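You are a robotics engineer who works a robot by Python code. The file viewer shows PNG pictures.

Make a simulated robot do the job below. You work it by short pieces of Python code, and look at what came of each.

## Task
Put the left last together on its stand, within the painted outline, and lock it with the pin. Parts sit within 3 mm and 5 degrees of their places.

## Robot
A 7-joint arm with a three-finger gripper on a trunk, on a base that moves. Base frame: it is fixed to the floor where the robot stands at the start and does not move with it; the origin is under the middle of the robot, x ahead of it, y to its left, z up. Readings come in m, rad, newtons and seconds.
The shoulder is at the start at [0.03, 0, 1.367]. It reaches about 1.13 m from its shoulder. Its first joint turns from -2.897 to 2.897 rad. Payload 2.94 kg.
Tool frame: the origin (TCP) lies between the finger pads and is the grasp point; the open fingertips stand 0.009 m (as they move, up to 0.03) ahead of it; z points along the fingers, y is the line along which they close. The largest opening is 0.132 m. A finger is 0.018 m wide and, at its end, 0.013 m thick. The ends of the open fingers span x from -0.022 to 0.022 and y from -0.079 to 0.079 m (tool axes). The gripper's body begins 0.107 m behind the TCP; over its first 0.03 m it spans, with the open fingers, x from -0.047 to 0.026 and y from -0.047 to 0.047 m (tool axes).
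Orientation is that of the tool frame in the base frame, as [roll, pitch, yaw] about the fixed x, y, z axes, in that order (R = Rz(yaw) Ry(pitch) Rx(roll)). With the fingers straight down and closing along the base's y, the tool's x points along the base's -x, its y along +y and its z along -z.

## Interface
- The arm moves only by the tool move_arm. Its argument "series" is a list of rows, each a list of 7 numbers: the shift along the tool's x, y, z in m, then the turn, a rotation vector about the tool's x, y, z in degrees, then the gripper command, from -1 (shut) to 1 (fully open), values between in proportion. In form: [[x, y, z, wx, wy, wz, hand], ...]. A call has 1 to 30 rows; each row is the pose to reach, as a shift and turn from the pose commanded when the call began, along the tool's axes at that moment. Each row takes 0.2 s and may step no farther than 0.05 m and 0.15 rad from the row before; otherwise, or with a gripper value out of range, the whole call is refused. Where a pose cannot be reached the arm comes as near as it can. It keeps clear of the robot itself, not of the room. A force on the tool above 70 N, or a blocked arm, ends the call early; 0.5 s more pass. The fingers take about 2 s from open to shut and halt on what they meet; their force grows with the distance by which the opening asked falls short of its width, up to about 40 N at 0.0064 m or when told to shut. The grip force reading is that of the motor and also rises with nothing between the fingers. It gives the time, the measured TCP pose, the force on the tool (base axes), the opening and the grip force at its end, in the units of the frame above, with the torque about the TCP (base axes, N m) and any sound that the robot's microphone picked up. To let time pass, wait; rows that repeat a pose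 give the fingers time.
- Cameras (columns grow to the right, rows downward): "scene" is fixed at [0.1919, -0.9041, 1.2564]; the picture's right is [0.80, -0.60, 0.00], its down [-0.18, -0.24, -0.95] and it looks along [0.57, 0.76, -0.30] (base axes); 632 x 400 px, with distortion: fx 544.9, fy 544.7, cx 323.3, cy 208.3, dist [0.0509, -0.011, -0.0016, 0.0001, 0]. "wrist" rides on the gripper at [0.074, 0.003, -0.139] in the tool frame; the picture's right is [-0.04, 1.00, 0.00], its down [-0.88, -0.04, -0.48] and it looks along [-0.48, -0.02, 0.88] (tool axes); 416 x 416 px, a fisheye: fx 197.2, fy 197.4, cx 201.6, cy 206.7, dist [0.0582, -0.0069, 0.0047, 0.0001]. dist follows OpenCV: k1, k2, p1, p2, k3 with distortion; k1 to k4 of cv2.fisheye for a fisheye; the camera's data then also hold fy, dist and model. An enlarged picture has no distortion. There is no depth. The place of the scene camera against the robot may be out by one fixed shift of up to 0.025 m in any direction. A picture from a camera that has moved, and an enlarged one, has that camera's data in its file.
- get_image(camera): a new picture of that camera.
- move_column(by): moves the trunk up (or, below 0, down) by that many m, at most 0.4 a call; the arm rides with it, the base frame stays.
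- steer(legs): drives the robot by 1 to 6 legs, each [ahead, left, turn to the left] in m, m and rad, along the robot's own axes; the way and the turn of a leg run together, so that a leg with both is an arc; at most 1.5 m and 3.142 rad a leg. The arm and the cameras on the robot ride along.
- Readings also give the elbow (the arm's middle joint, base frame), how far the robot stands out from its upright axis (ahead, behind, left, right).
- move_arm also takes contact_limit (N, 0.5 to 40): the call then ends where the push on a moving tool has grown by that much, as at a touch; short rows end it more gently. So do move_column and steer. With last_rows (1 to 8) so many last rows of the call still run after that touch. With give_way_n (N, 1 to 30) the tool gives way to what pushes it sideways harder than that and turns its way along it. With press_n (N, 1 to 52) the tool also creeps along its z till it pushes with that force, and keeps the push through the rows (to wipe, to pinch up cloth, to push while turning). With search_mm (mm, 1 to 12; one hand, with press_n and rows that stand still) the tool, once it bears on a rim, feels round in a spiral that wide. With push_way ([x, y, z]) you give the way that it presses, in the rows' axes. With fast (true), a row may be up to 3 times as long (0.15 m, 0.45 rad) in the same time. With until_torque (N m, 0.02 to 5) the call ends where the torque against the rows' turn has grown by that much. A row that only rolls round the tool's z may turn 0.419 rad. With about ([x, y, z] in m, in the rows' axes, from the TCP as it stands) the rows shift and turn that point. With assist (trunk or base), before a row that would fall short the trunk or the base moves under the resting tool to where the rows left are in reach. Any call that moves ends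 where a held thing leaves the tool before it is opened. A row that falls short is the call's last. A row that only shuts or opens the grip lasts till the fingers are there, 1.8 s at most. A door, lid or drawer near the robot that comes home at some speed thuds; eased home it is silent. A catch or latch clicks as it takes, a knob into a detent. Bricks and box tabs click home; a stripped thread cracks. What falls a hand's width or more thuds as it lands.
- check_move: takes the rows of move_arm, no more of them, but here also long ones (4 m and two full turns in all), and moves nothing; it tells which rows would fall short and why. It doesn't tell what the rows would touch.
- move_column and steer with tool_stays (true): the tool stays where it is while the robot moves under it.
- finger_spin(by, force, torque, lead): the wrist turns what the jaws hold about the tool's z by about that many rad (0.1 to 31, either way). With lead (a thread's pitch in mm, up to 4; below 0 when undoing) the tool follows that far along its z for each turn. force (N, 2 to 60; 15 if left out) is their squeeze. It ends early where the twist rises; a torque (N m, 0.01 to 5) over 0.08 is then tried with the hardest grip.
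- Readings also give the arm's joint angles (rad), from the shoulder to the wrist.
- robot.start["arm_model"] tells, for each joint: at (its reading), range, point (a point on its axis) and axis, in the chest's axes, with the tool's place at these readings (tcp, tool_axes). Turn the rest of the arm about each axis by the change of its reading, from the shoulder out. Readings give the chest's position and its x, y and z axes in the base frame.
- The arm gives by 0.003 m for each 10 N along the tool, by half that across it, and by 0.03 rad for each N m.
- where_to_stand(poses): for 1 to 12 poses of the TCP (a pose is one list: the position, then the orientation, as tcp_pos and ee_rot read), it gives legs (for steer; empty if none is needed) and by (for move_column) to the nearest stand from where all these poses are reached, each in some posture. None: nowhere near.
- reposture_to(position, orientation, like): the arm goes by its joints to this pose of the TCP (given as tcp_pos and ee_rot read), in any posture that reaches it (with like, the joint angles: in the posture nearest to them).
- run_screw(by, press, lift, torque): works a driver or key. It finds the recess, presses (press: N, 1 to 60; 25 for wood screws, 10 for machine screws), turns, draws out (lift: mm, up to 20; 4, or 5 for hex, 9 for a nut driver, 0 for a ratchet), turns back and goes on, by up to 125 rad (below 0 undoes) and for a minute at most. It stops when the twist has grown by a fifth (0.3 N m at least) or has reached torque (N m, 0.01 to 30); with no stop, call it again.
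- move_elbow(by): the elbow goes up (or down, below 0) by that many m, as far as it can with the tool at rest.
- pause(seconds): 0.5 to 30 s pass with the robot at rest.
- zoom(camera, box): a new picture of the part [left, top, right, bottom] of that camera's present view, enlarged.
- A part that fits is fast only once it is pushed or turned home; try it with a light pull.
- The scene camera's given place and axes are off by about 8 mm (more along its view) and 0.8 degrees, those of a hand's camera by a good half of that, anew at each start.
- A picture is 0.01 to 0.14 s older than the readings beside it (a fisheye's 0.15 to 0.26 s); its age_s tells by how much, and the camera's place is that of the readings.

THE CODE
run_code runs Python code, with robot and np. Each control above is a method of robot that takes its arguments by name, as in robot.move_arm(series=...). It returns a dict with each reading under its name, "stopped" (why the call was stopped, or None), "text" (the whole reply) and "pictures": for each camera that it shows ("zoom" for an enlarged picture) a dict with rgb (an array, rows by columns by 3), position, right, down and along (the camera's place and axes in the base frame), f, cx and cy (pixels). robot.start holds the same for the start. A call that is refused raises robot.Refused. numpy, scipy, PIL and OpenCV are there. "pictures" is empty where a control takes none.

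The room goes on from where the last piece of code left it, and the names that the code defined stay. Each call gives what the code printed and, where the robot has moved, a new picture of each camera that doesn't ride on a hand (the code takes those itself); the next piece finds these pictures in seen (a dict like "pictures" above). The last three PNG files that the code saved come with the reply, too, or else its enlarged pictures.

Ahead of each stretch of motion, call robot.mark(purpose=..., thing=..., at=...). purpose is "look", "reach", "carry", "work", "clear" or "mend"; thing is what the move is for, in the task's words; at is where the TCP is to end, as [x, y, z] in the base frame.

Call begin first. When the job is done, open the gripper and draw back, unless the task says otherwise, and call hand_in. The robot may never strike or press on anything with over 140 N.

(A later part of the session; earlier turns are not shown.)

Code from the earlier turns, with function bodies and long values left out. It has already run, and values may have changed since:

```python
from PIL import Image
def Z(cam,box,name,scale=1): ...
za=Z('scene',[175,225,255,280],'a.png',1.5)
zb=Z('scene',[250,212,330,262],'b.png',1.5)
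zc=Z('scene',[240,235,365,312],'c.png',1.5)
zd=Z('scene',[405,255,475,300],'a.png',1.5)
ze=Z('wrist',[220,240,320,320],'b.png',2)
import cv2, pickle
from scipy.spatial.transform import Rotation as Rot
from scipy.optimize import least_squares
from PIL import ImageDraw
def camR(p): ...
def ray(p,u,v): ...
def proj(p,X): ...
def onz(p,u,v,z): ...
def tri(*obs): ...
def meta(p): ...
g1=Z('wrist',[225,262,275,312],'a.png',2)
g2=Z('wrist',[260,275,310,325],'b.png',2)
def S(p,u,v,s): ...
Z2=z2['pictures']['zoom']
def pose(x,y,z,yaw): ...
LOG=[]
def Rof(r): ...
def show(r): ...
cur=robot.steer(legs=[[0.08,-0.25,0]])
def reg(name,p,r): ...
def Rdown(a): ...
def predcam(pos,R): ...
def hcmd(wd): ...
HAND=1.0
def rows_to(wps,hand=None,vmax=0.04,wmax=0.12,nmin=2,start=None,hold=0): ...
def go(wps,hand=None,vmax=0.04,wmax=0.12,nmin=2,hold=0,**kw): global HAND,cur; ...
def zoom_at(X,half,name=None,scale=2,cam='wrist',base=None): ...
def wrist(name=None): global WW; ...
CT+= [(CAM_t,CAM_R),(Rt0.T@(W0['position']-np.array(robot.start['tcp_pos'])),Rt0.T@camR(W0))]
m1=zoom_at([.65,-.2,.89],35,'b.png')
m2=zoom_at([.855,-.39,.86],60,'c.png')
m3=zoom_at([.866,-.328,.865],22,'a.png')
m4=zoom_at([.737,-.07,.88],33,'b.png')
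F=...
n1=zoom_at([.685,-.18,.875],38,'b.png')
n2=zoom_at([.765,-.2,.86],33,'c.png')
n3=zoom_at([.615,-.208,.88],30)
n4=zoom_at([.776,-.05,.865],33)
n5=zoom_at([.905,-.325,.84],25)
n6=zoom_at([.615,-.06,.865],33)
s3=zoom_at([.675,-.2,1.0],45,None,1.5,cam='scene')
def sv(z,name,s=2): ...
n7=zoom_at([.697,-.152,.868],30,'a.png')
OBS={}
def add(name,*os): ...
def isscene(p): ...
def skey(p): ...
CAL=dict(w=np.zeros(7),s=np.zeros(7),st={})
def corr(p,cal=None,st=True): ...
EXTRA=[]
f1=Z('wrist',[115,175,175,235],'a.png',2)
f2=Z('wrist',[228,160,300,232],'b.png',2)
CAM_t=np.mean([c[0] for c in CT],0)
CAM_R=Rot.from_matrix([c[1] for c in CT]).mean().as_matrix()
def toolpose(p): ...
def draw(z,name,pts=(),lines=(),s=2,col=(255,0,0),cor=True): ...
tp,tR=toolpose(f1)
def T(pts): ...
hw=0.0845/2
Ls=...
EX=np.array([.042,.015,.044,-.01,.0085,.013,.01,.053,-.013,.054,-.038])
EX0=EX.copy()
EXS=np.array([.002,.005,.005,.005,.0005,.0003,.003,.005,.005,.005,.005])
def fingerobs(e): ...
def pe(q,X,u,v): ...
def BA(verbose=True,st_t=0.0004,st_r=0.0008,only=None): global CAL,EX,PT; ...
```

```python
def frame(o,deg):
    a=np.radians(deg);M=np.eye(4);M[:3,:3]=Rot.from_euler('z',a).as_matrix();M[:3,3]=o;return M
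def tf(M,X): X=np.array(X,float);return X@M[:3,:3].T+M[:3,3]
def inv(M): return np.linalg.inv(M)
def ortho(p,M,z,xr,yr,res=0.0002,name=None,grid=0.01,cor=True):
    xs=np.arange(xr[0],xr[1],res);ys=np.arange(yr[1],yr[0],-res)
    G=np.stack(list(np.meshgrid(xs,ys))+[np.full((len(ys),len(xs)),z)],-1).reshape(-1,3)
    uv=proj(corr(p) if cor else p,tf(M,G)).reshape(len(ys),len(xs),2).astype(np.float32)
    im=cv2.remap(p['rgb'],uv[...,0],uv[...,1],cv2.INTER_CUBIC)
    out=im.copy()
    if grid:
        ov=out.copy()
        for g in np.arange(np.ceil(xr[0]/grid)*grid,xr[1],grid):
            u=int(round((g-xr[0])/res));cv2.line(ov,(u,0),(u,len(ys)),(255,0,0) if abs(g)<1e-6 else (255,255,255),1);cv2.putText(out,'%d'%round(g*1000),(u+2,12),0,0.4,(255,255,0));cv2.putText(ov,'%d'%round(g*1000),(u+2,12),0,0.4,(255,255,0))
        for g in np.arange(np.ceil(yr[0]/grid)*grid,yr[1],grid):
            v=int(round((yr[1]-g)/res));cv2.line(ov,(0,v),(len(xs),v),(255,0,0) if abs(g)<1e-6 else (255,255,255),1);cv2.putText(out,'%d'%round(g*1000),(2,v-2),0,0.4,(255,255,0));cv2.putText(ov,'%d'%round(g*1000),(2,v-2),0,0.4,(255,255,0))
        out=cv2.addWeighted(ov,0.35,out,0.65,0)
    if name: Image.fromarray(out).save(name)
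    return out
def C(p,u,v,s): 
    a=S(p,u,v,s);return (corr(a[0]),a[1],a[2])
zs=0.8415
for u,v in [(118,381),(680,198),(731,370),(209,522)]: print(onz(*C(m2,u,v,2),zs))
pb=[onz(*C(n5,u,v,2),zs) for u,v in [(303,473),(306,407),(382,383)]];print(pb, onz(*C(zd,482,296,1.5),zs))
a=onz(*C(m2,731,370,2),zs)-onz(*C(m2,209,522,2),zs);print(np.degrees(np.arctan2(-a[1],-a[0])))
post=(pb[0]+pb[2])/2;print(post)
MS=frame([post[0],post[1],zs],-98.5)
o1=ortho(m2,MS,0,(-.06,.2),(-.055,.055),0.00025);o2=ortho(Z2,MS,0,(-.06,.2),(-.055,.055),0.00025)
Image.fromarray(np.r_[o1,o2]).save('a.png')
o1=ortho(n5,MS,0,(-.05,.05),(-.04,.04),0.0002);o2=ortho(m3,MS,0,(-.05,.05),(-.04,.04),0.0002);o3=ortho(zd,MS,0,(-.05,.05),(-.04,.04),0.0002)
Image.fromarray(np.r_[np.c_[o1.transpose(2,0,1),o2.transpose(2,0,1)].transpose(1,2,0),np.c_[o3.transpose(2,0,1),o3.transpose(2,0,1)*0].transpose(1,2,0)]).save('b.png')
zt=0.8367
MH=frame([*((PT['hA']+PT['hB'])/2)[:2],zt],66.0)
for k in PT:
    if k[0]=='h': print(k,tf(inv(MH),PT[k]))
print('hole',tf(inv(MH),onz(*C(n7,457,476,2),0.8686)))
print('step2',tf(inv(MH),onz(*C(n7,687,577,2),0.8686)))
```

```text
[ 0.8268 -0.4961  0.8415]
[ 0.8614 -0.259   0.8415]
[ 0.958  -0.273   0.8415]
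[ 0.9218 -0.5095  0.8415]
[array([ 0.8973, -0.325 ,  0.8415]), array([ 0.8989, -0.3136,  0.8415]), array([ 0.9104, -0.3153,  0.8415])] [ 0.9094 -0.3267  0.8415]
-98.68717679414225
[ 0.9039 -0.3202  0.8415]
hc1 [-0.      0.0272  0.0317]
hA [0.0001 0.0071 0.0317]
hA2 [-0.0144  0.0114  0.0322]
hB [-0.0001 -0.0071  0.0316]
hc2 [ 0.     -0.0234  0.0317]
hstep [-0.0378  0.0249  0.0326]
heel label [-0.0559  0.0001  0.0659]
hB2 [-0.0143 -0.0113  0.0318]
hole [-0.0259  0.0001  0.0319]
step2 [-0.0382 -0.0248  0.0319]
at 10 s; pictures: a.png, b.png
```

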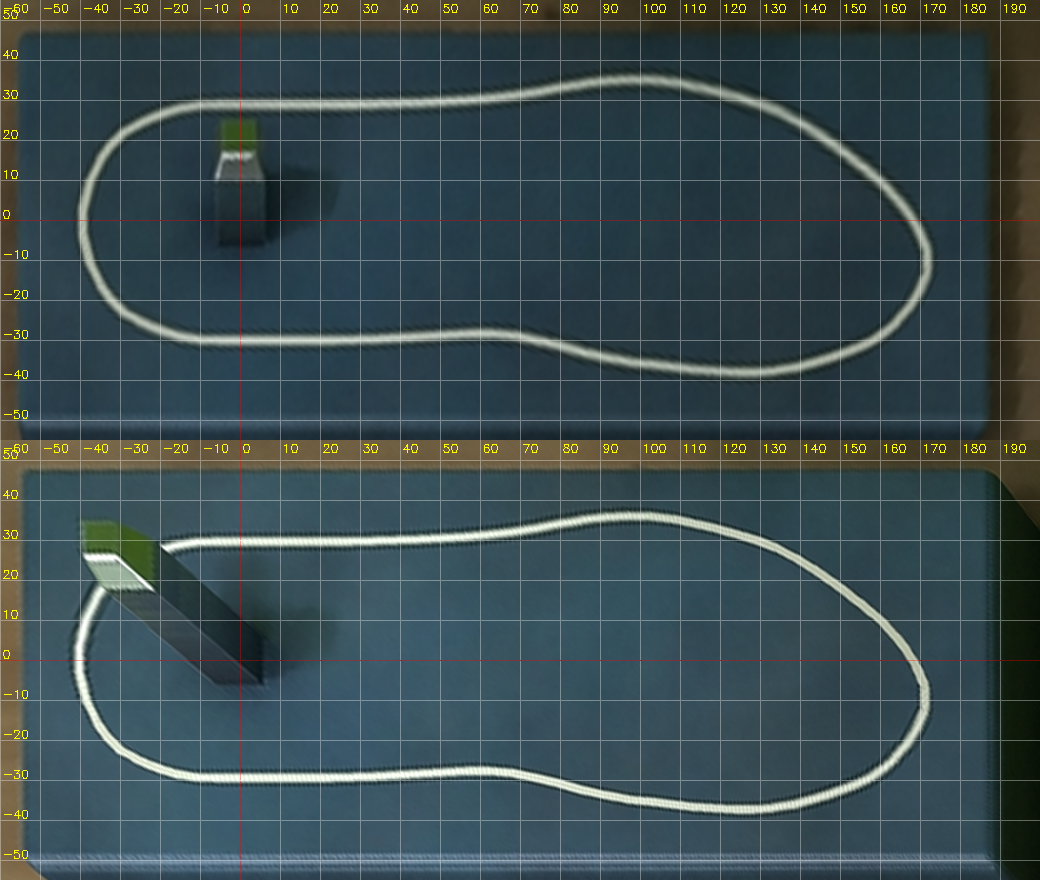

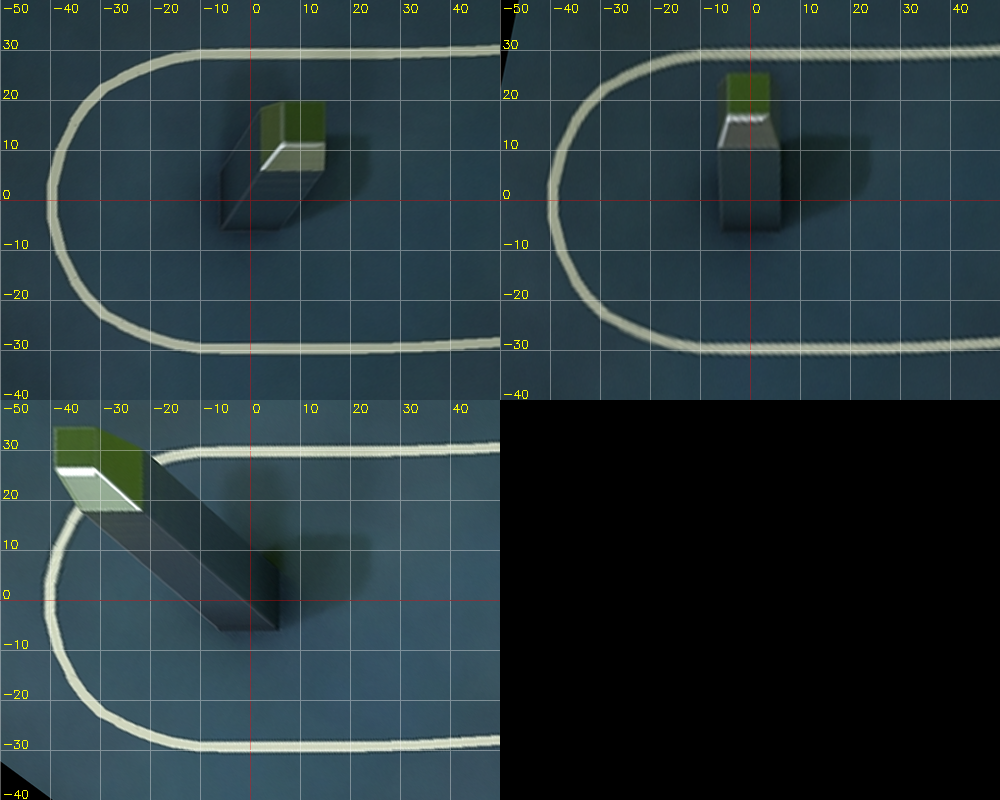

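```python
print('cams in heel frame',[tf(inv(MH),corr(p)['position']) for p in (m1,g1,n1,zc)])
o1=ortho(m1,MH,0.010,(-.115,.01),(-.04,.04),0.00018);o2=ortho(n1,MH,0.03,(-.115,.01),(-.04,.04),0.00018)
Image.fromarray(np.r_[o1,o2]).save('a.png')
d=PT['L c2']-PT['L c1'];d2=PT['L t2']-PT['L t1'];print(np.degrees(np.arctan2(d[1],d[0])),np.degrees(np.arctan2(d2[1],d2[0])),np.linalg.norm(d),np.linalg.norm(d2))
angL=np.degrees(np.arctan2(d[1],d[0]))-90
ML=frame([*((PT['L t1']+PT['L t2'])/2)[:2],zt],angL); off=tf(inv(ML),PT['L c1'])[0]; ML=frame(tf(ML,[off,0,0]),angL)
for k in PT:
    if k[0]=='L': print(k,tf(inv(ML),PT[k]))
print('cams in L frame',[tf(inv(ML),corr(p)['position']) for p in (m4,g2,n4,zb)])
o1=ortho(m4,ML,0.008,(-.02,.12),(-.045,.045),0.0002);o2=ortho(n4,ML,0.008,(-.02,.12),(-.045,.045),0.0002)
Image.fromarray(np.r_[o1,o2]).save('b.png')
sv(zc,'c.png',1.5)
```

```text
cams in heel frame [array([-0.1959,  0.1003,  0.3666]), array([-0.4137,  0.4457,  0.4421]), array([-0.0012,  0.0017,  0.3042]), array([-0.9036,  0.1379,  0.414 ])]
6.664204911251998 7.289105167628653 0.050058268814607385 0.022022838690040014
L label [ 0.0654 -0.0052  0.0283]
L step [ 0.0354 -0.0242  0.0318]
L c1 [ 0.     -0.0232  0.0318]
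L c2 [0.     0.0269 0.0315]
L t1 [-0.0142 -0.011   0.0312]
L t2 [-0.0145  0.011   0.031 ]
L dowel [ 0.018  -0.0005  0.0419]
cams in L frame [array([ 0.2585, -0.2735,  0.3666]), array([ 0.2697, -0.6817,  0.4421]), array([ 0.1413, -0.0895,  0.3042]), array([ 0.8481, -0.6669,  0.414 ])]
at 10 s; pictures: a.png, b.png, c.png
```

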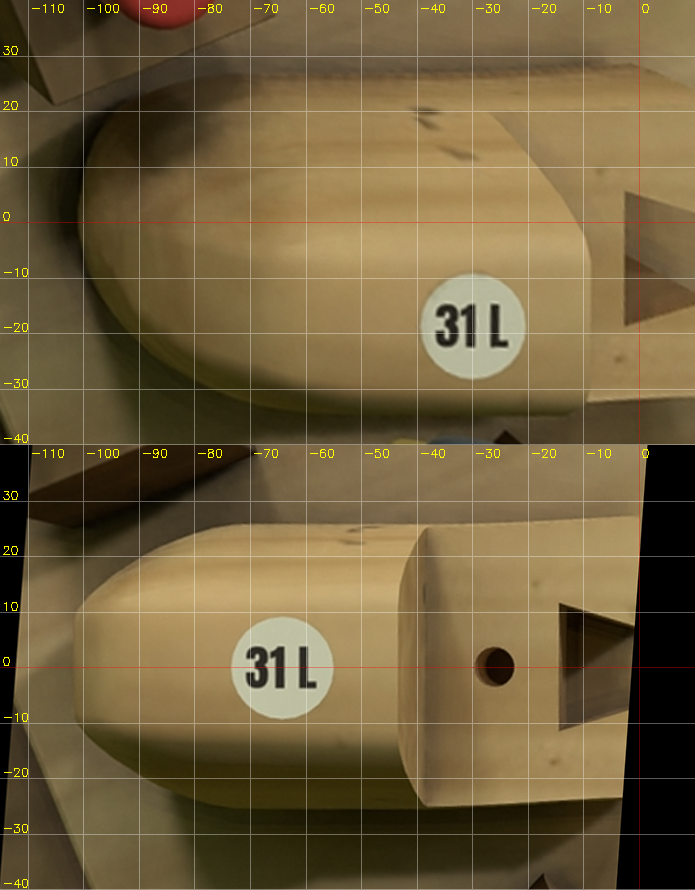

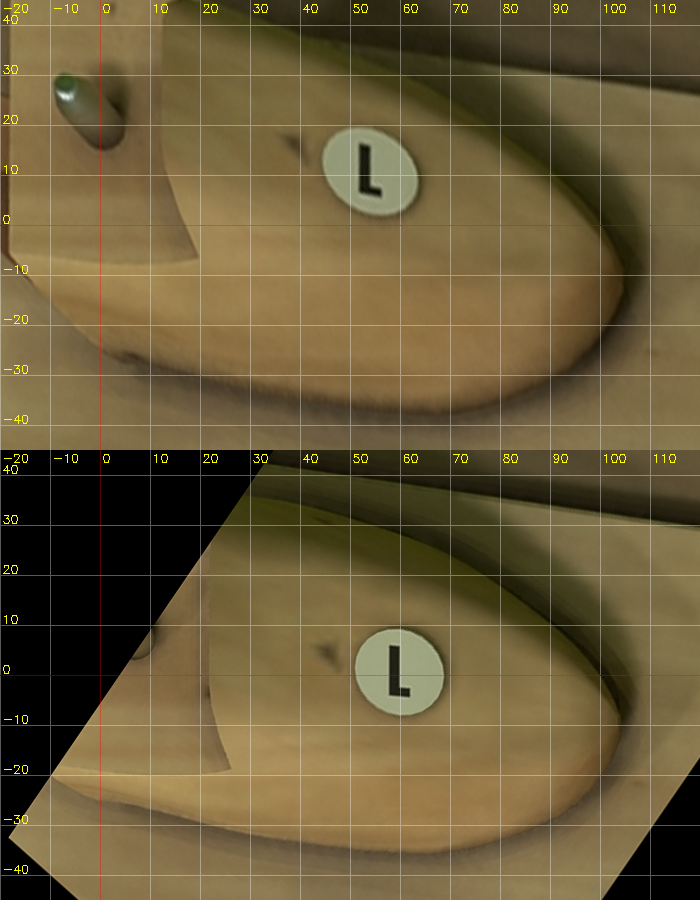

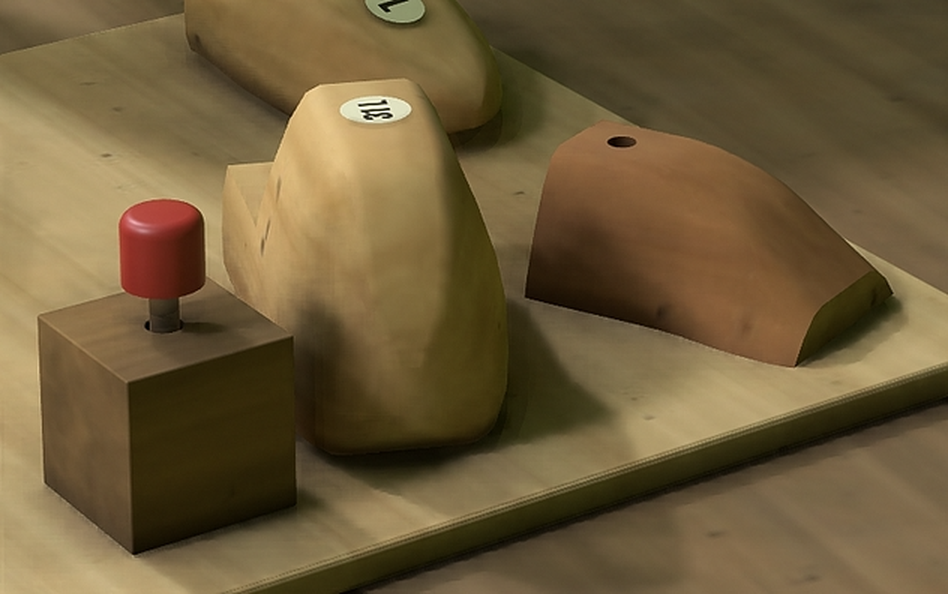

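```python
def tcp_est():
    return toolpose(WW)
G=tf(MH,[-0.052,0,0.029]);print(G)
robot.mark(purpose='reach',thing='heel part of the left last',at=list(map(float,G)))
go([(G+[0,0,0.075],Rdown(66)),(G,Rdown(66))],hand=hcmd(0.064),vmax=0.022)
W4=wrist('a.png');R4=cur;print(tcp_est()[0])
p1=zoom_at(tf(MH,[-0.02,0,0.032]),55,'b.png')
s4=zoom_at(G,40,'c.png',1.5,cam='scene')
```

```text
[ 0.6863 -0.1822  0.8657]
t 12.1 stop None 
 pos [0.6864, -0.183, 0.8663] rot [-3.14, -0.004, 1.151] F [0.1, 0.0, 0.7] T [-0.01, 0.04, 0.03] w 0.0636 g 0.0 
 q [-0.108, 0.808, 0.627, 1.347, 0.016, 0.354, 2.086]
[ 0.6866 -0.1818  0.8653]
at 12 s; pictures: scene, a.png, b.png, c.png
```

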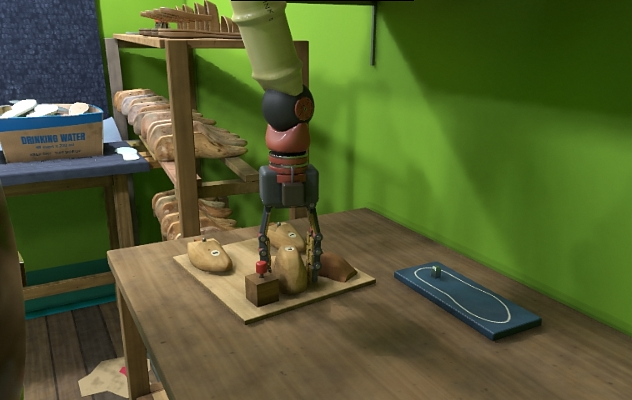

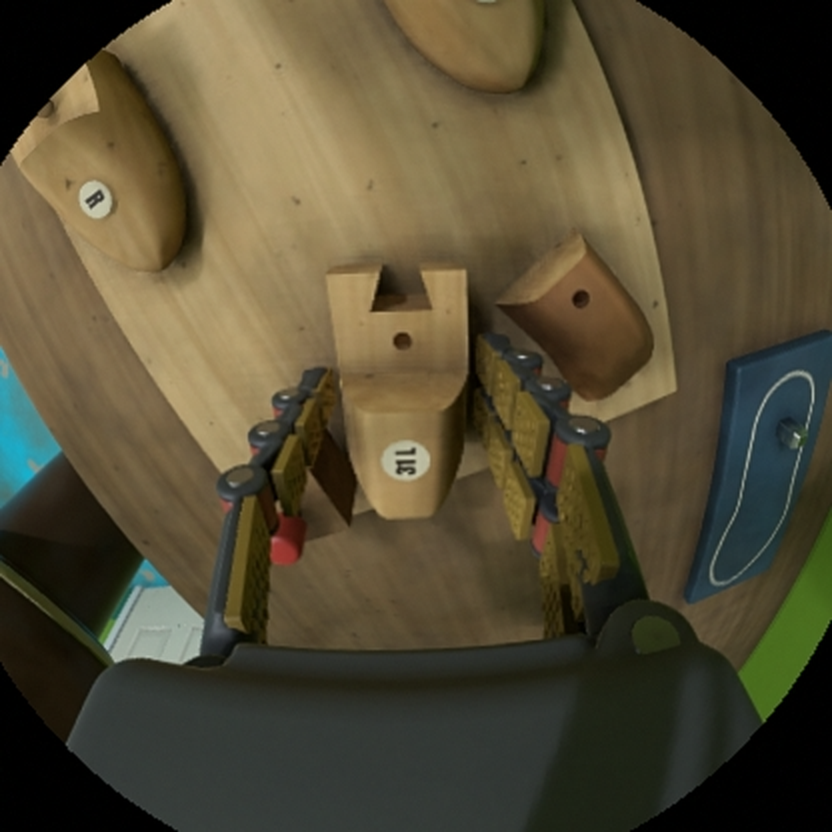

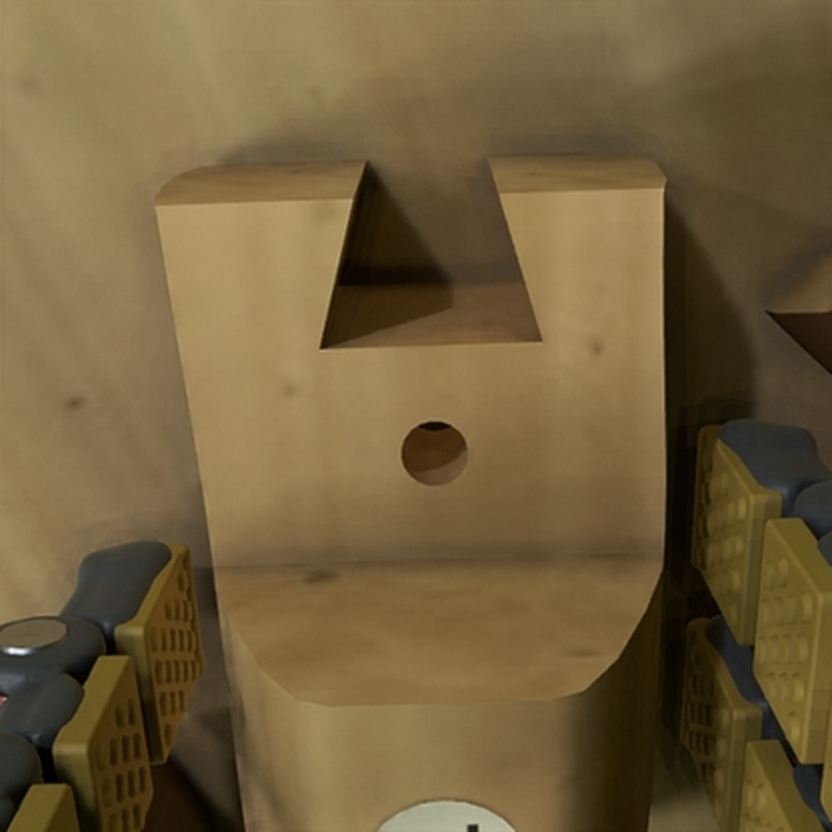

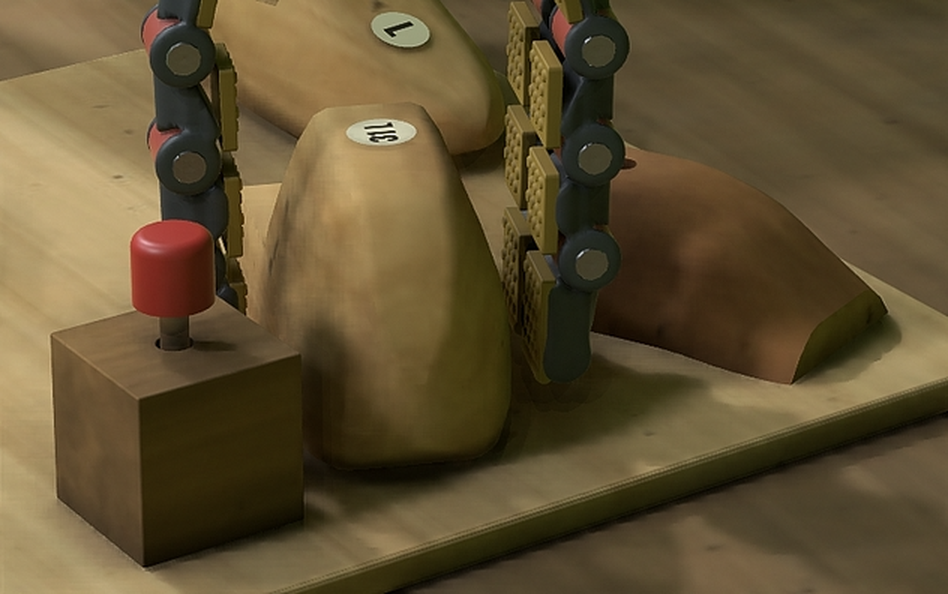

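```python
p2=zoom_at([.765,-.195,.85],48,'a.png');p3=zoom_at([.904,-.32,.85],20,'b.png');p4=zoom_at(tf(MH,[-0.056,0,0.066]),35,'c.png')
add('hc1',S(p1,156,206,2));add('hA',S(p1,357,198,2));add('hA2',S(p1,320,349,2));add('hB',S(p1,498,193,2));add('hB2',S(p1,542,341,2));add('hc2',S(p1,665,187,2))
add('hhole',S(p1,434.5,454,2),S(n7,457,476,2));add('hstep',S(p1,215,567,2));add('hstep2',S(p1,665,556,2),S(n7,687,577,2))
for o in OBS['hc1'][-1:]+OBS['hB2'][-1:]: pass
for k in ['hc1','hA','hA2','hB','hB2','hc2']:
    p,u,v=OBS[k][-1];print(k,pe(corr(p),PT[k],u,v))
```

```text
hc1 [-3.8457  7.1109]
hA [-1.0541  6.5547]
hA2 [0.7648 7.3336]
hB [1.697 7.275]
hB2 [1.2793 6.4132]
hc2 [2.8221 6.5577]
at 12 s; pictures: a.png, b.png, c.png
```

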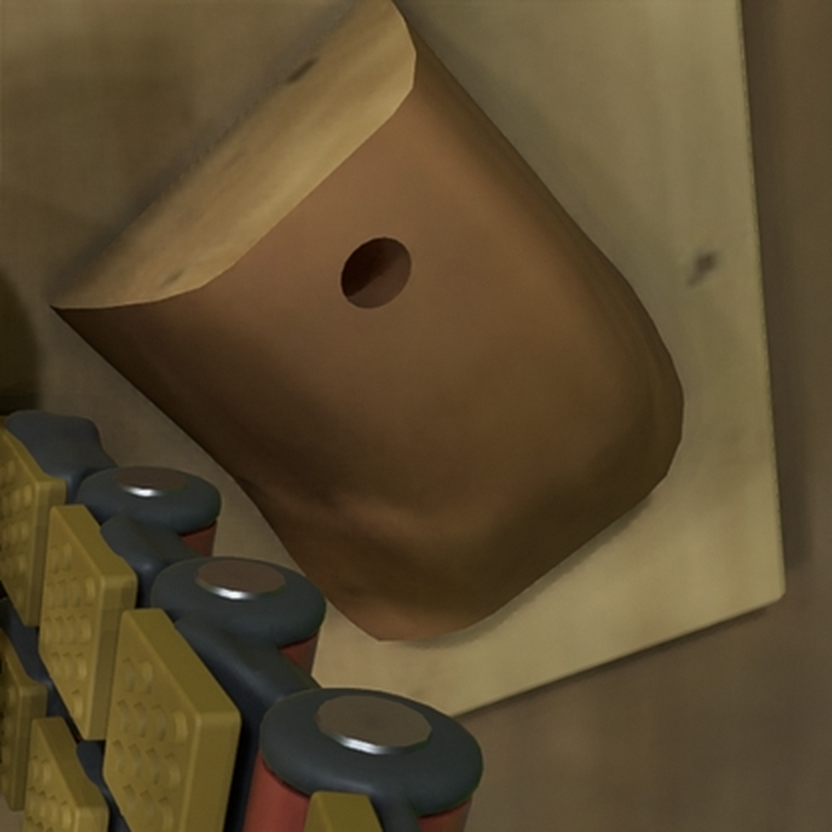

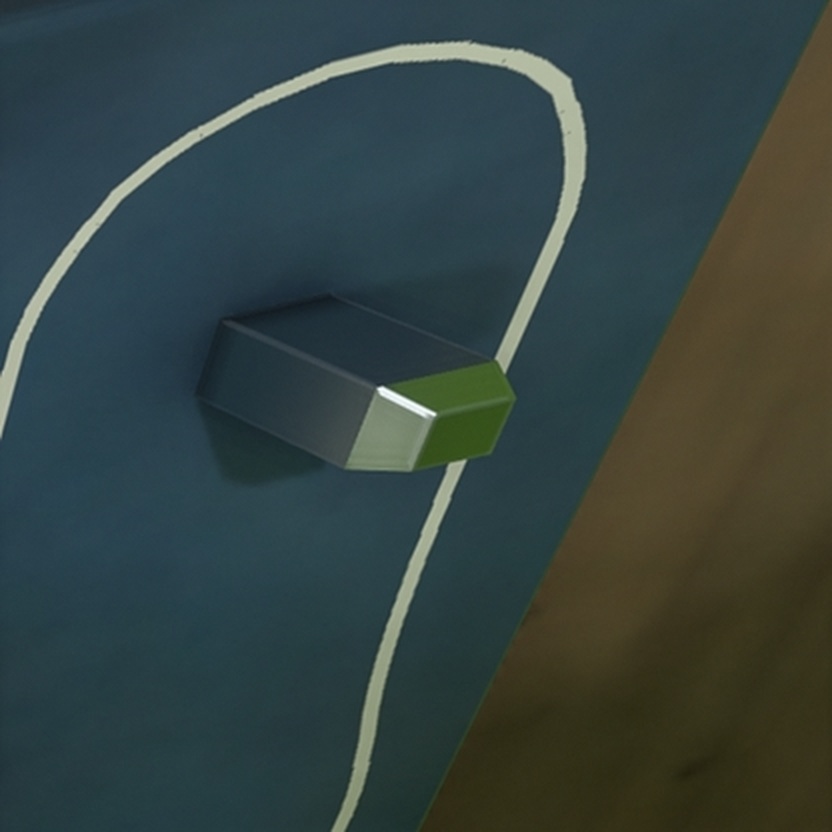

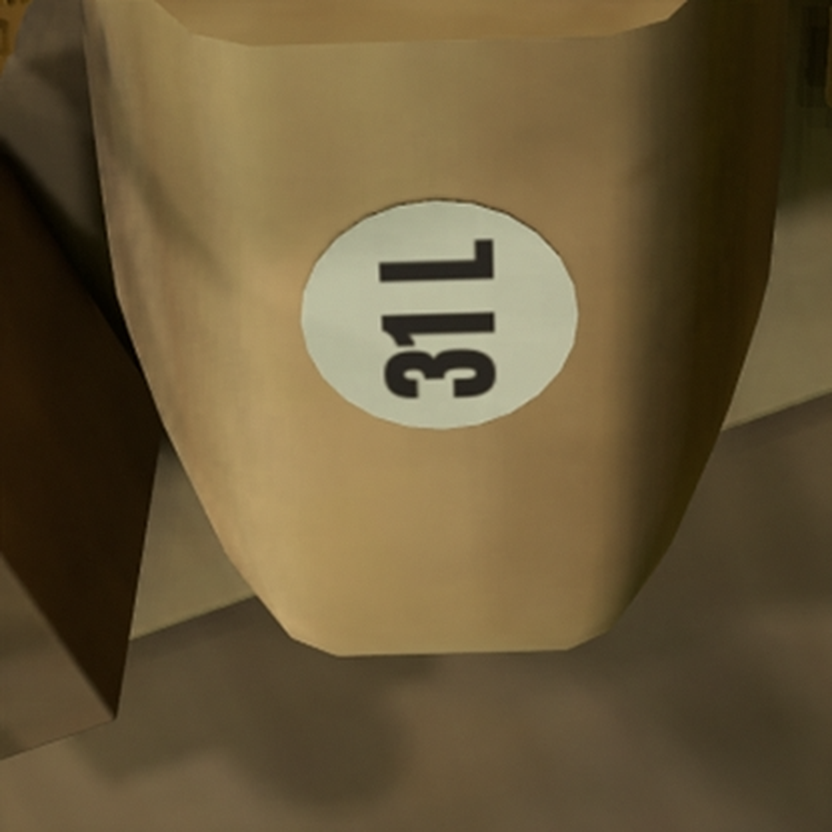

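```python
add('block hole',S(p2,376,272.5,2));add('block bl',S(p2,50,306,2))
add('post bot near',S(p3,196,397,2));add('post bot left',S(p3,222,320,2));add('post sh near',S(p3,345,469,2));add('post sh left',S(p3,376,386,2))
add('post bot far',S(p3,330,295,2),S(n5,382,383,2));add('post sh far',S(p3,498,360,2),S(n5,462,403,2))
add('heel label',S(p4,439.5,316,2));add('cube top right',S(p4,116,718,2))
print(meta(p1),meta(n7),meta(W4))
BA()
```

```text
{'position': array([ 0.72  , -0.1159,  1.0054]), 'right': array([ 0.8945, -0.447 , -0.0012]), 'down': array([-0.3938, -0.7892,  0.4713]), 'along': array([-0.2116, -0.4211, -0.8819]), 'f': 683.7, 'cx': 218.0, 'cy': 352.7, 'age_s': 0.187} {'position': array([ 0.7092, -0.1343,  1.1387]), 'right': array([ 0.8783, -0.4782,  0.0031]), 'down': array([-0.4213, -0.7707,  0.478 ]), 'along': array([-0.2261, -0.4211, -0.8783]), 'f': 1146.6, 'cx': 225.0, 'cy': 733.8, 'age_s': 0.192} {'position': array([ 0.72  , -0.1159,  1.0054]), 'right': array([ 0.8945, -0.447 , -0.0012]), 'down': array([-0.3938, -0.7892,  0.4713]), 'along': array([-0.2116, -0.4211, -0.8819]), 'f': 197.2, 'cx': 201.6, 'cy': 206.7, 'fy': 197.4, 'dist': array([ 0.0582, -0.0069,  0.0047,  0.0001]), 'model': 'fisheye', 'age_s': 0.187}
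  res hc1 [ 0.7092 -0.1343  1.1387] [ 1.8 -0. ]
rms 0.5690877771908228
w [-0.0027  0.0032 -0.0017  0.0005  0.0088 -0.0058 -0.0018] 
 sd [0.0002 0.001  0.0019 0.0013 0.0012 0.0012 0.002 ]
s [ 0.0172  0.0007  0.0093 -0.0062  0.004  -0.0064  0.0003] 
 sd [0.0013 0.0025 0.0034 0.0018 0.0016 0.0012 0.0029]
ex [ 0.0426  0.0168  0.044  -0.0069  0.0088  0.0131  0.0104  0.0552 -0.0113  0.0559 -0.0374]
[ 0.1313 -0.3274  1.2768] [-0.0035 -0.0006  0.0001  0.0022  0.001   0.0001]
[ 0.2126 -0.5761  1.2765] [-0.      0.     -0.      0.      0.0002  0.0001]
[ 0.5358 -0.2691  1.2009] [ 0.      0.0001  0.0002 -0.0002 -0.0003  0.0006]
[ 0.7092 -0.1343  1.1387] [ 0.0002  0.0002 -0.0005 -0.0001 -0.0006 -0.0012]
[ 0.72   -0.1159  1.0054] [ 0.0001 -0.0003  0.0005  0.0002  0.0006  0.0006]
hc1 [ 0.6833 -0.1227  0.8666]
hA [ 0.7017 -0.1308  0.8668]
hA2 [ 0.6917 -0.1422  0.8674]
hB [ 0.7145 -0.1366  0.8667]
hc2 [ 0.7295 -0.1433  0.8668]
hstep [ 0.6697 -0.1582  0.8678]
heel label [ 0.685  -0.1851  0.9014]
cube bottom near [ 0.5972 -0.2244  0.8352]
cube top near [ 0.597  -0.2247  0.875 ]
cube top left [ 0.5981 -0.185   0.8746]
cube top right [ 0.6365 -0.2259  0.8747]
cube top far [ 0.6377 -0.1862  0.8749]
L label [ 0.7815 -0.0484  0.8633]
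post bot near [ 0.8986 -0.3255  0.84  ]
post bot left [ 0.9004 -0.3139  0.8397]
hB2 [ 0.7125 -0.1515  0.8671]
cube bottom left [ 0.598  -0.1849  0.8348]
R label [ 0.6144 -0.0436  0.8636]
post sh near [ 0.8982 -0.3253  0.856 ]
post sh left [ 0.9003 -0.3136  0.8556]
block hole [ 0.7657 -0.1699  0.8689]
block bl [ 0.7383 -0.1683  0.8351]
block fl [ 0.7661 -0.2362  0.8351]
L step [ 0.7591 -0.0205  0.8667]
L c1 [0.7559 0.0148 0.8668]
L c2 [0.8059 0.0206 0.8665]
L t1 [0.7664 0.0305 0.8662]
L t2 [0.7883 0.0333 0.866 ]
L dowel [ 0.7806 -0.0005  0.877 ]
hhole [ 0.6973 -0.1575  0.8669]
hstep2 [ 0.7152 -0.1788  0.868 ]
post bot far [ 0.9119 -0.3155  0.84  ]
post sh far [ 0.9117 -0.3151  0.8562]
at 12 s; pictures: none, as the robot has not moved
```

```python
def grip(wd,n=1):
    global cur,HAND
    HAND=hcmd(wd);cur=robot.move_arm(series=[[0,0,0,0,0,0,HAND]]*n);LOG.append(cur['text']);show(cur);return cur
grip(0.040)
print(cur['text'])
wrist();q1=zoom_at(tf(MH,[-0.02,0,0.032]),55,'b.png')
s5=zoom_at(G,40,'c.png',1.5,cam='scene')
```

```text
t 13.3 stop None 
 pos [0.6868, -0.1829, 0.8665] rot [-3.138, -0.002, 1.151] F [-0.1, 0.8, -0.4] T [-0.03, -0.03, 0.03] w 0.0525 g 40.0 
 q [-0.108, 0.808, 0.625, 1.346, 0.012, 0.358, 2.089]
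time_s: 13.3
tcp_pos: [0.6868, -0.1829, 0.8665]
ee_rot: [-3.138, -0.002, 1.151]
contact_force: [-0.1, 0.8, -0.4]
mean force: [0.09, -0.09, 0.09]
ft_torque: [-0.03, -0.03, 0.03]
width: 0.0525
grip_force: 40.0
joint angles: [-0.108, 0.808, 0.625, 1.346, 0.012, 0.358, 2.089]
elbow: [0.4964, -0.2063, 1.5105]
joints allow a turn about the tool's z of: [0.873, -5.061]
trunk travel left (down, up): [-0.43, 0.11]
robot x, y, heading: [0.084, -0.2469, -0.004]
stands out: [0.661, 0.284, 0.27, 0.27]
chest position: [0.0892, -0.2458, 1.3662]
chest axes: [[1.0, 0.0016, -0.0058], [-0.0016, 1.0, -0.0015], [0.0058, 0.0015, 1.0]]
at 13 s; pictures: scene, b.png, c.png
```

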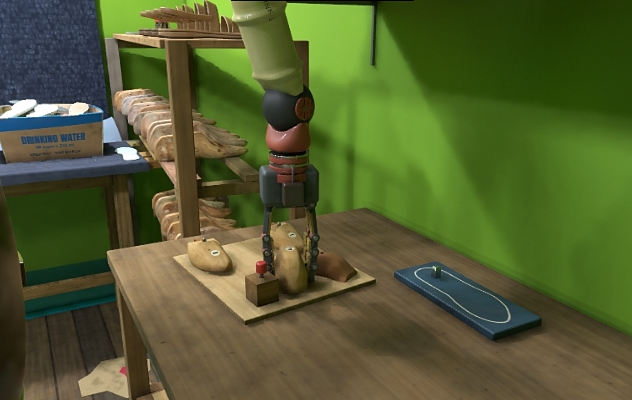

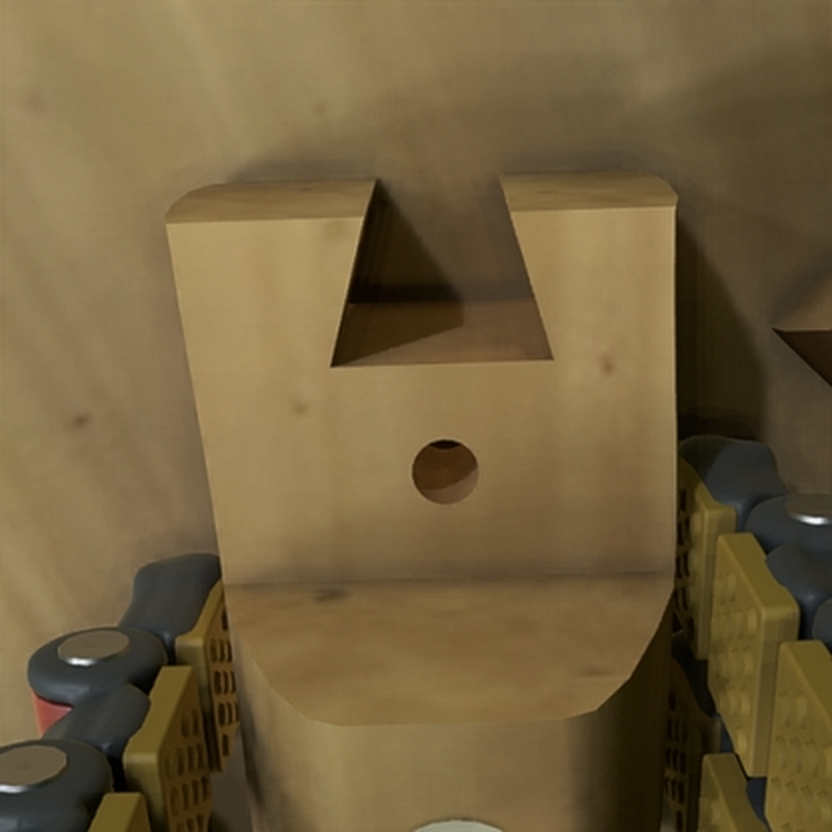

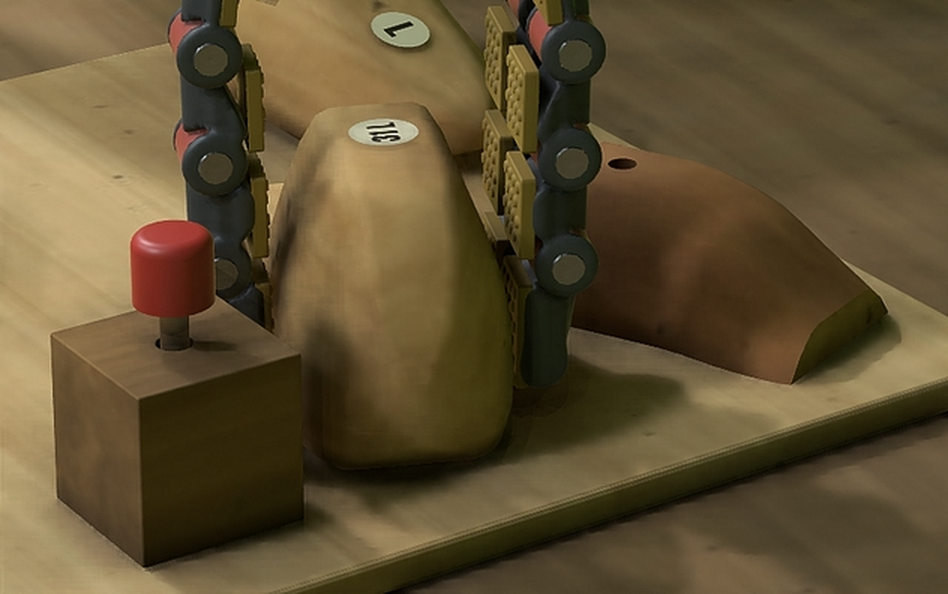

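```python
def M4(p,R): M=np.eye(4);M[:3,:3]=R;M[:3,3]=p;return M
zt=0.8351;zs=0.8399
d=PT['hc1']-PT['hc2'];d2=PT['hA2']-PT['hB2'];print(np.degrees(np.arctan2(d[1],d[0]))-90,np.degrees(np.arctan2(d2[1],d2[0]))-90)
MH=frame([*((PT['hA']+PT['hB'])/2)[:2],zt],66.0)
HM={k:tf(inv(MH),PT[k]) for k in PT if k[0]=='h'};print(HM)
post=(PT['post bot near']+PT['post bot far']+PT['post sh near']+PT['post sh far'])/4
MS=frame([post[0],post[1],zs],-98.6);print(post)
def fitpose(M0,obs,prior=(0.003,0.003,0.003,0.02,0.02,0.03),verbose=True):
    """obs: (corrected pic,u,v,model point)"""
    def mk(x): return M0@M4(x[:3],Rot.from_rotvec(x[3:]).as_matrix())
    def res(x):
        M=mk(x);return np.r_[np.concatenate([pe(p,tf(M,X),u,v)/0.7 for p,u,v,X in obs]),x/np.array(prior)]
    s=least_squares(res,np.zeros(6),x_scale=0.001)
    if verbose: print('delta mm',(s.x[:3]*1000).round(2),'deg',np.degrees(s.x[3:]).round(2),'res',(res(s.x)[:-6]*.7).round(1))
    return mk(s.x)
Mh=fitpose(MH,[(*C(q1,u,v,2),HM[k]) for k,u,v in [('hc1',166,224),('hA',366,216),('hA2',330,367),('hB',510,211),('hB2',554,359),('hc2',676,205),('hhole',445.5,472)]],prior=(.003,.003,.0003,.003,.003,.03))
TH=inv(M4(*toolpose(q1)))@Mh;print(TH)
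SOCK=0.0641
def heel_target(h): return MS@frame([SOCK,0,h],0)@inv(TH)
Tg=heel_target(0.032);print(Tg)
robot.mark(purpose='carry',thing='heel part onto the post of the stand',at=list(map(float,heel_target(0)[:3,3])))
p0=np.array(cur['tcp_pos'])
wp=[(p0+[0,0,0.05],Rdown(66)),(p0+[0.012,-0.008,0.09],Rdown(85)),([0.80,-0.26,0.97],Rdown(165)),(Tg[:3,3]+[-0.01,0.008,0.04],Rdown(240)),(Tg[:3,3],Tg[:3,:3])]
rows=rows_to(wp,vmax=0.035,wmax=0.142);print(len(rows));print(np.array(rows).round(3))
print(robot.check_move(series=rows)['text'])
```

```text
66.01496431498316 66.03021074314157
{'hc1': array([-0.    ,  0.0271,  0.0315]), 'hA': array([0.0001, 0.0071, 0.0317]), 'hA2': array([-0.0145,  0.0115,  0.0323]), 'hB': array([-0.0001, -0.0071,  0.0316]), 'hc2': array([-0.    , -0.0235,  0.0317]), 'hstep': array([-0.038 ,  0.0251,  0.0327]), 'heel label': array([-0.0563,  0.0002,  0.0663]), 'hB2': array([-0.0145, -0.0113,  0.032 ]), 'hhole': array([-0.0262,  0.0002,  0.0318]), 'hstep2': array([-0.0384, -0.0248,  0.0329])}
[ 0.9051 -0.3204  0.848 ]
delta mm [-1.49 -0.83  0.17] deg [-0.01  0.03 -0.03] res [-0.4  0.1  0.3 -0.   0.9 -0.  -0.2  0.5 -0.7 -0.3  0.1  0.2 -0.  -0.5]
[[ 1.     -0.0011  0.0028  0.0528]
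 [-0.0011 -1.     -0.0037  0.0003]
 [ 0.0028  0.0037 -1.      0.0309]
 [ 0.      0.      0.      1.    ]]
[[-0.1507 -0.9886  0.0032  0.9036]
 [-0.9886  0.1507 -0.0033 -0.3315]
 [ 0.0028 -0.0037 -1.      0.9027]
 [ 0.      0.      0.      1.    ]]
28
[[   0.      -0.      -0.012   -0.049   -0.027   -0.012   -0.394]
 [   0.       0.      -0.036   -0.149   -0.083   -0.038   -0.394]
 [  -0.001    0.004   -0.061   -0.2     -0.124   -5.29    -0.394]
 [  -0.002    0.01    -0.078   -0.192   -0.138  -13.194   -0.394]
 [  -0.003    0.017   -0.089   -0.182   -0.151  -21.099   -0.394]
 [  -0.005    0.029   -0.092   -0.172   -0.164  -29.003   -0.394]
 [  -0.007    0.041   -0.093   -0.162   -0.177  -36.907   -0.394]
 [  -0.009    0.053   -0.095   -0.15    -0.189  -44.811   -0.394]
 [  -0.011    0.065   -0.096   -0.138   -0.201  -52.716   -0.394]
 [  -0.014    0.077   -0.097   -0.126   -0.213  -60.62    -0.394]
 [  -0.016    0.088   -0.099   -0.112   -0.224  -68.524   -0.394]
 [  -0.018    0.1     -0.1     -0.098   -0.234  -76.429   -0.394]
 [  -0.02     0.112   -0.101   -0.083   -0.245  -84.333   -0.394]
 [  -0.022    0.124   -0.103   -0.067   -0.254  -92.237   -0.394]
 [  -0.024    0.136   -0.103   -0.05    -0.264 -100.142   -0.394]
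 [  -0.026    0.148   -0.101   -0.033   -0.273 -108.046   -0.394]
 [  -0.029    0.16    -0.098   -0.014   -0.281 -115.95    -0.394]
 [  -0.031    0.171   -0.095    0.005   -0.289 -123.855   -0.394]
 [  -0.033    0.183   -0.092    0.026   -0.296 -131.759   -0.394]
 [  -0.035    0.195   -0.089    0.048   -0.302 -139.663   -0.394]
 [  -0.037    0.207   -0.087    0.07    -0.308 -147.567   -0.394]
 [  -0.039    0.218   -0.084    0.095   -0.313 -155.472   -0.394]
 [  -0.041    0.23    -0.081    0.121   -0.317 -163.376   -0.394]
 [  -0.043    0.242   -0.078    0.148   -0.321 -171.28    -0.394]
 [  -0.045    0.249   -0.067    0.225   -0.411 -179.184   -0.394]
 [  -0.046    0.254   -0.053   -0.311    0.514  172.911   -0.394]
 [  -0.047    0.257   -0.042   -0.365    0.578  167.378   -0.394]
 [  -0.047    0.258   -0.037   -0.391    0.608  164.611   -0.394]]
would fall short: row 26, 27, 28 (row 26: joint 7 at its end (1 is at the shoulder); short by 0.005 m and 1.868 rad; another posture of the arm reaches the last pose; with assist the robot looks for a place from which the rows are in reach)
at 13 s; pictures: scene
```

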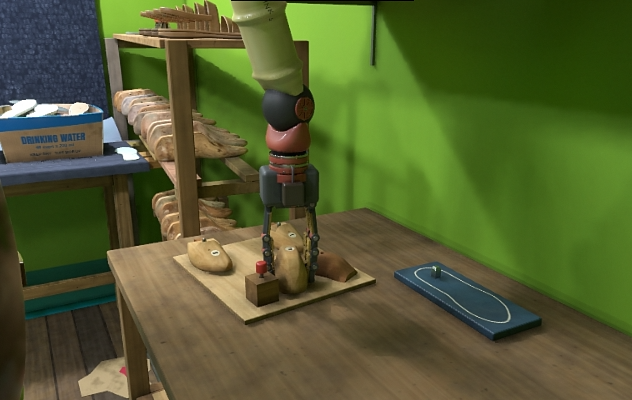

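```python
print(meta(p1));print(meta(q1));print(toolpose(p1)[0],toolpose(q1)[0])
print(Rot.from_matrix(camR(q1)@camR(p1).T).as_rotvec())
# image shift of a fixed tray mark between the two pictures, in camera rays
for (a,ua,va),(b,ub,vb) in [(S(p1,74,403,2),S(q1,82,420,2)),(S(p1,766,311,2),S(q1,774,329,2)),(S(p1,434.5,454,2),S(q1,445.5,472,2))]:
    print([(ua-a['cx'])/a['f'],(va-a['cy'])/a['f']],[(ub-b['cx'])/b['f'],(vb-b['cy'])/b['f']])
_rt=rows_to
def rows_to(*a,**k):
    rows=np.array(_rt(*a,**k));prev=np.zeros(3)
    for r in rows:
        v=r[3:6];n=np.linalg.norm(v)
        if n>90:
            alt=v*(n-360)/n
            if np.linalg.norm(alt-prev)<np.linalg.norm(v-prev): r[3:6]=alt
        prev=r[3:6].copy()
    return rows.tolist()
rows=rows_to(wp,vmax=0.035,wmax=0.142);print(np.array(rows)[-5:].round(3))
print(robot.check_move(series=rows)['text'])
```

```text
{'position': array([ 0.72  , -0.1159,  1.0054]), 'right': array([ 0.8945, -0.447 , -0.0012]), 'down': array([-0.3938, -0.7892,  0.4713]), 'along': array([-0.2116, -0.4211, -0.8819]), 'f': 683.7, 'cx': 218.0, 'cy': 352.7, 'age_s': 0.187}
{'position': array([ 0.7205, -0.1175,  1.006 ]), 'right': array([ 0.8944, -0.4473, -0.0039]), 'down': array([-0.3923, -0.7885,  0.4735]), 'along': array([-0.2149, -0.422 , -0.8807]), 'f': 681.6, 'cx': 222.0, 'cy': 360.1, 'age_s': 0.185}
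[ 0.6866 -0.1818  0.8653] [ 0.6865 -0.1836  0.8661]
[-0.0011  0.0036 -0.0003]
[-0.26510165277168346, -0.2215152844814977] [-0.26591842723004694, -0.22058392018779346]
[0.2409682609331578, -0.28879625566769046] [0.2417106807511737, -0.2873386150234742]
[-0.001462629808395495, -0.1842182243674126] [0.0007335680751173709, -0.18243838028169015]
[[  -0.043    0.242   -0.078    0.148   -0.321 -171.28    -0.394]
 [  -0.045    0.249   -0.067    0.225   -0.411 -179.184   -0.394]
 [  -0.046    0.254   -0.053    0.337   -0.556 -187.087   -0.394]
 [  -0.047    0.257   -0.042    0.42    -0.665 -192.619   -0.394]
 [  -0.047    0.258   -0.037    0.464   -0.722 -195.385   -0.394]]
every row is in reach
at 13 s; pictures: scene
```

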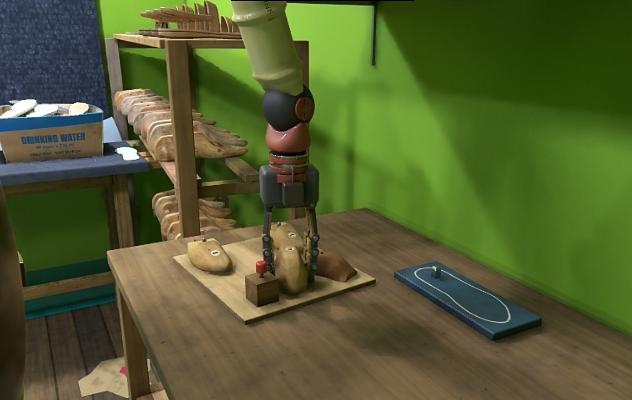

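```python
go(wp,vmax=0.035,wmax=0.142)
W5=wrist('a.png');R5=cur
Tt=M4(*toolpose(W5));Mh=Tt@TH
r1=zoom_at(tf(Mh,[-0.02,0,0.032]),55,'b.png')
r2=zoom_at(tf(MS,[0.10,0,0]),85)
s6=zoom_at(tf(MS,[0.01,0,0.04]),42,'c.png',1.5,cam='scene')
```

```text
t 16.5 stop stopped in row 12: the arm was blocked (forearm on something outside); the commanded pose is now the measured one 
 pos [0.728, -0.2323, 0.9458] rot [-3.116, -0.032, 2.202] F [-2.9, 2.0, -1.5] T [-0.2, -0.33, 0.02] w 0.0525 g 40.0 
 q [-0.021, 0.773, 0.532, 1.295, 0.023, 0.583, 0.939]
at 16 s; hardest press of base, trunk or arm so far: 83 N; pictures: scene, a.png, b.png, c.png
```

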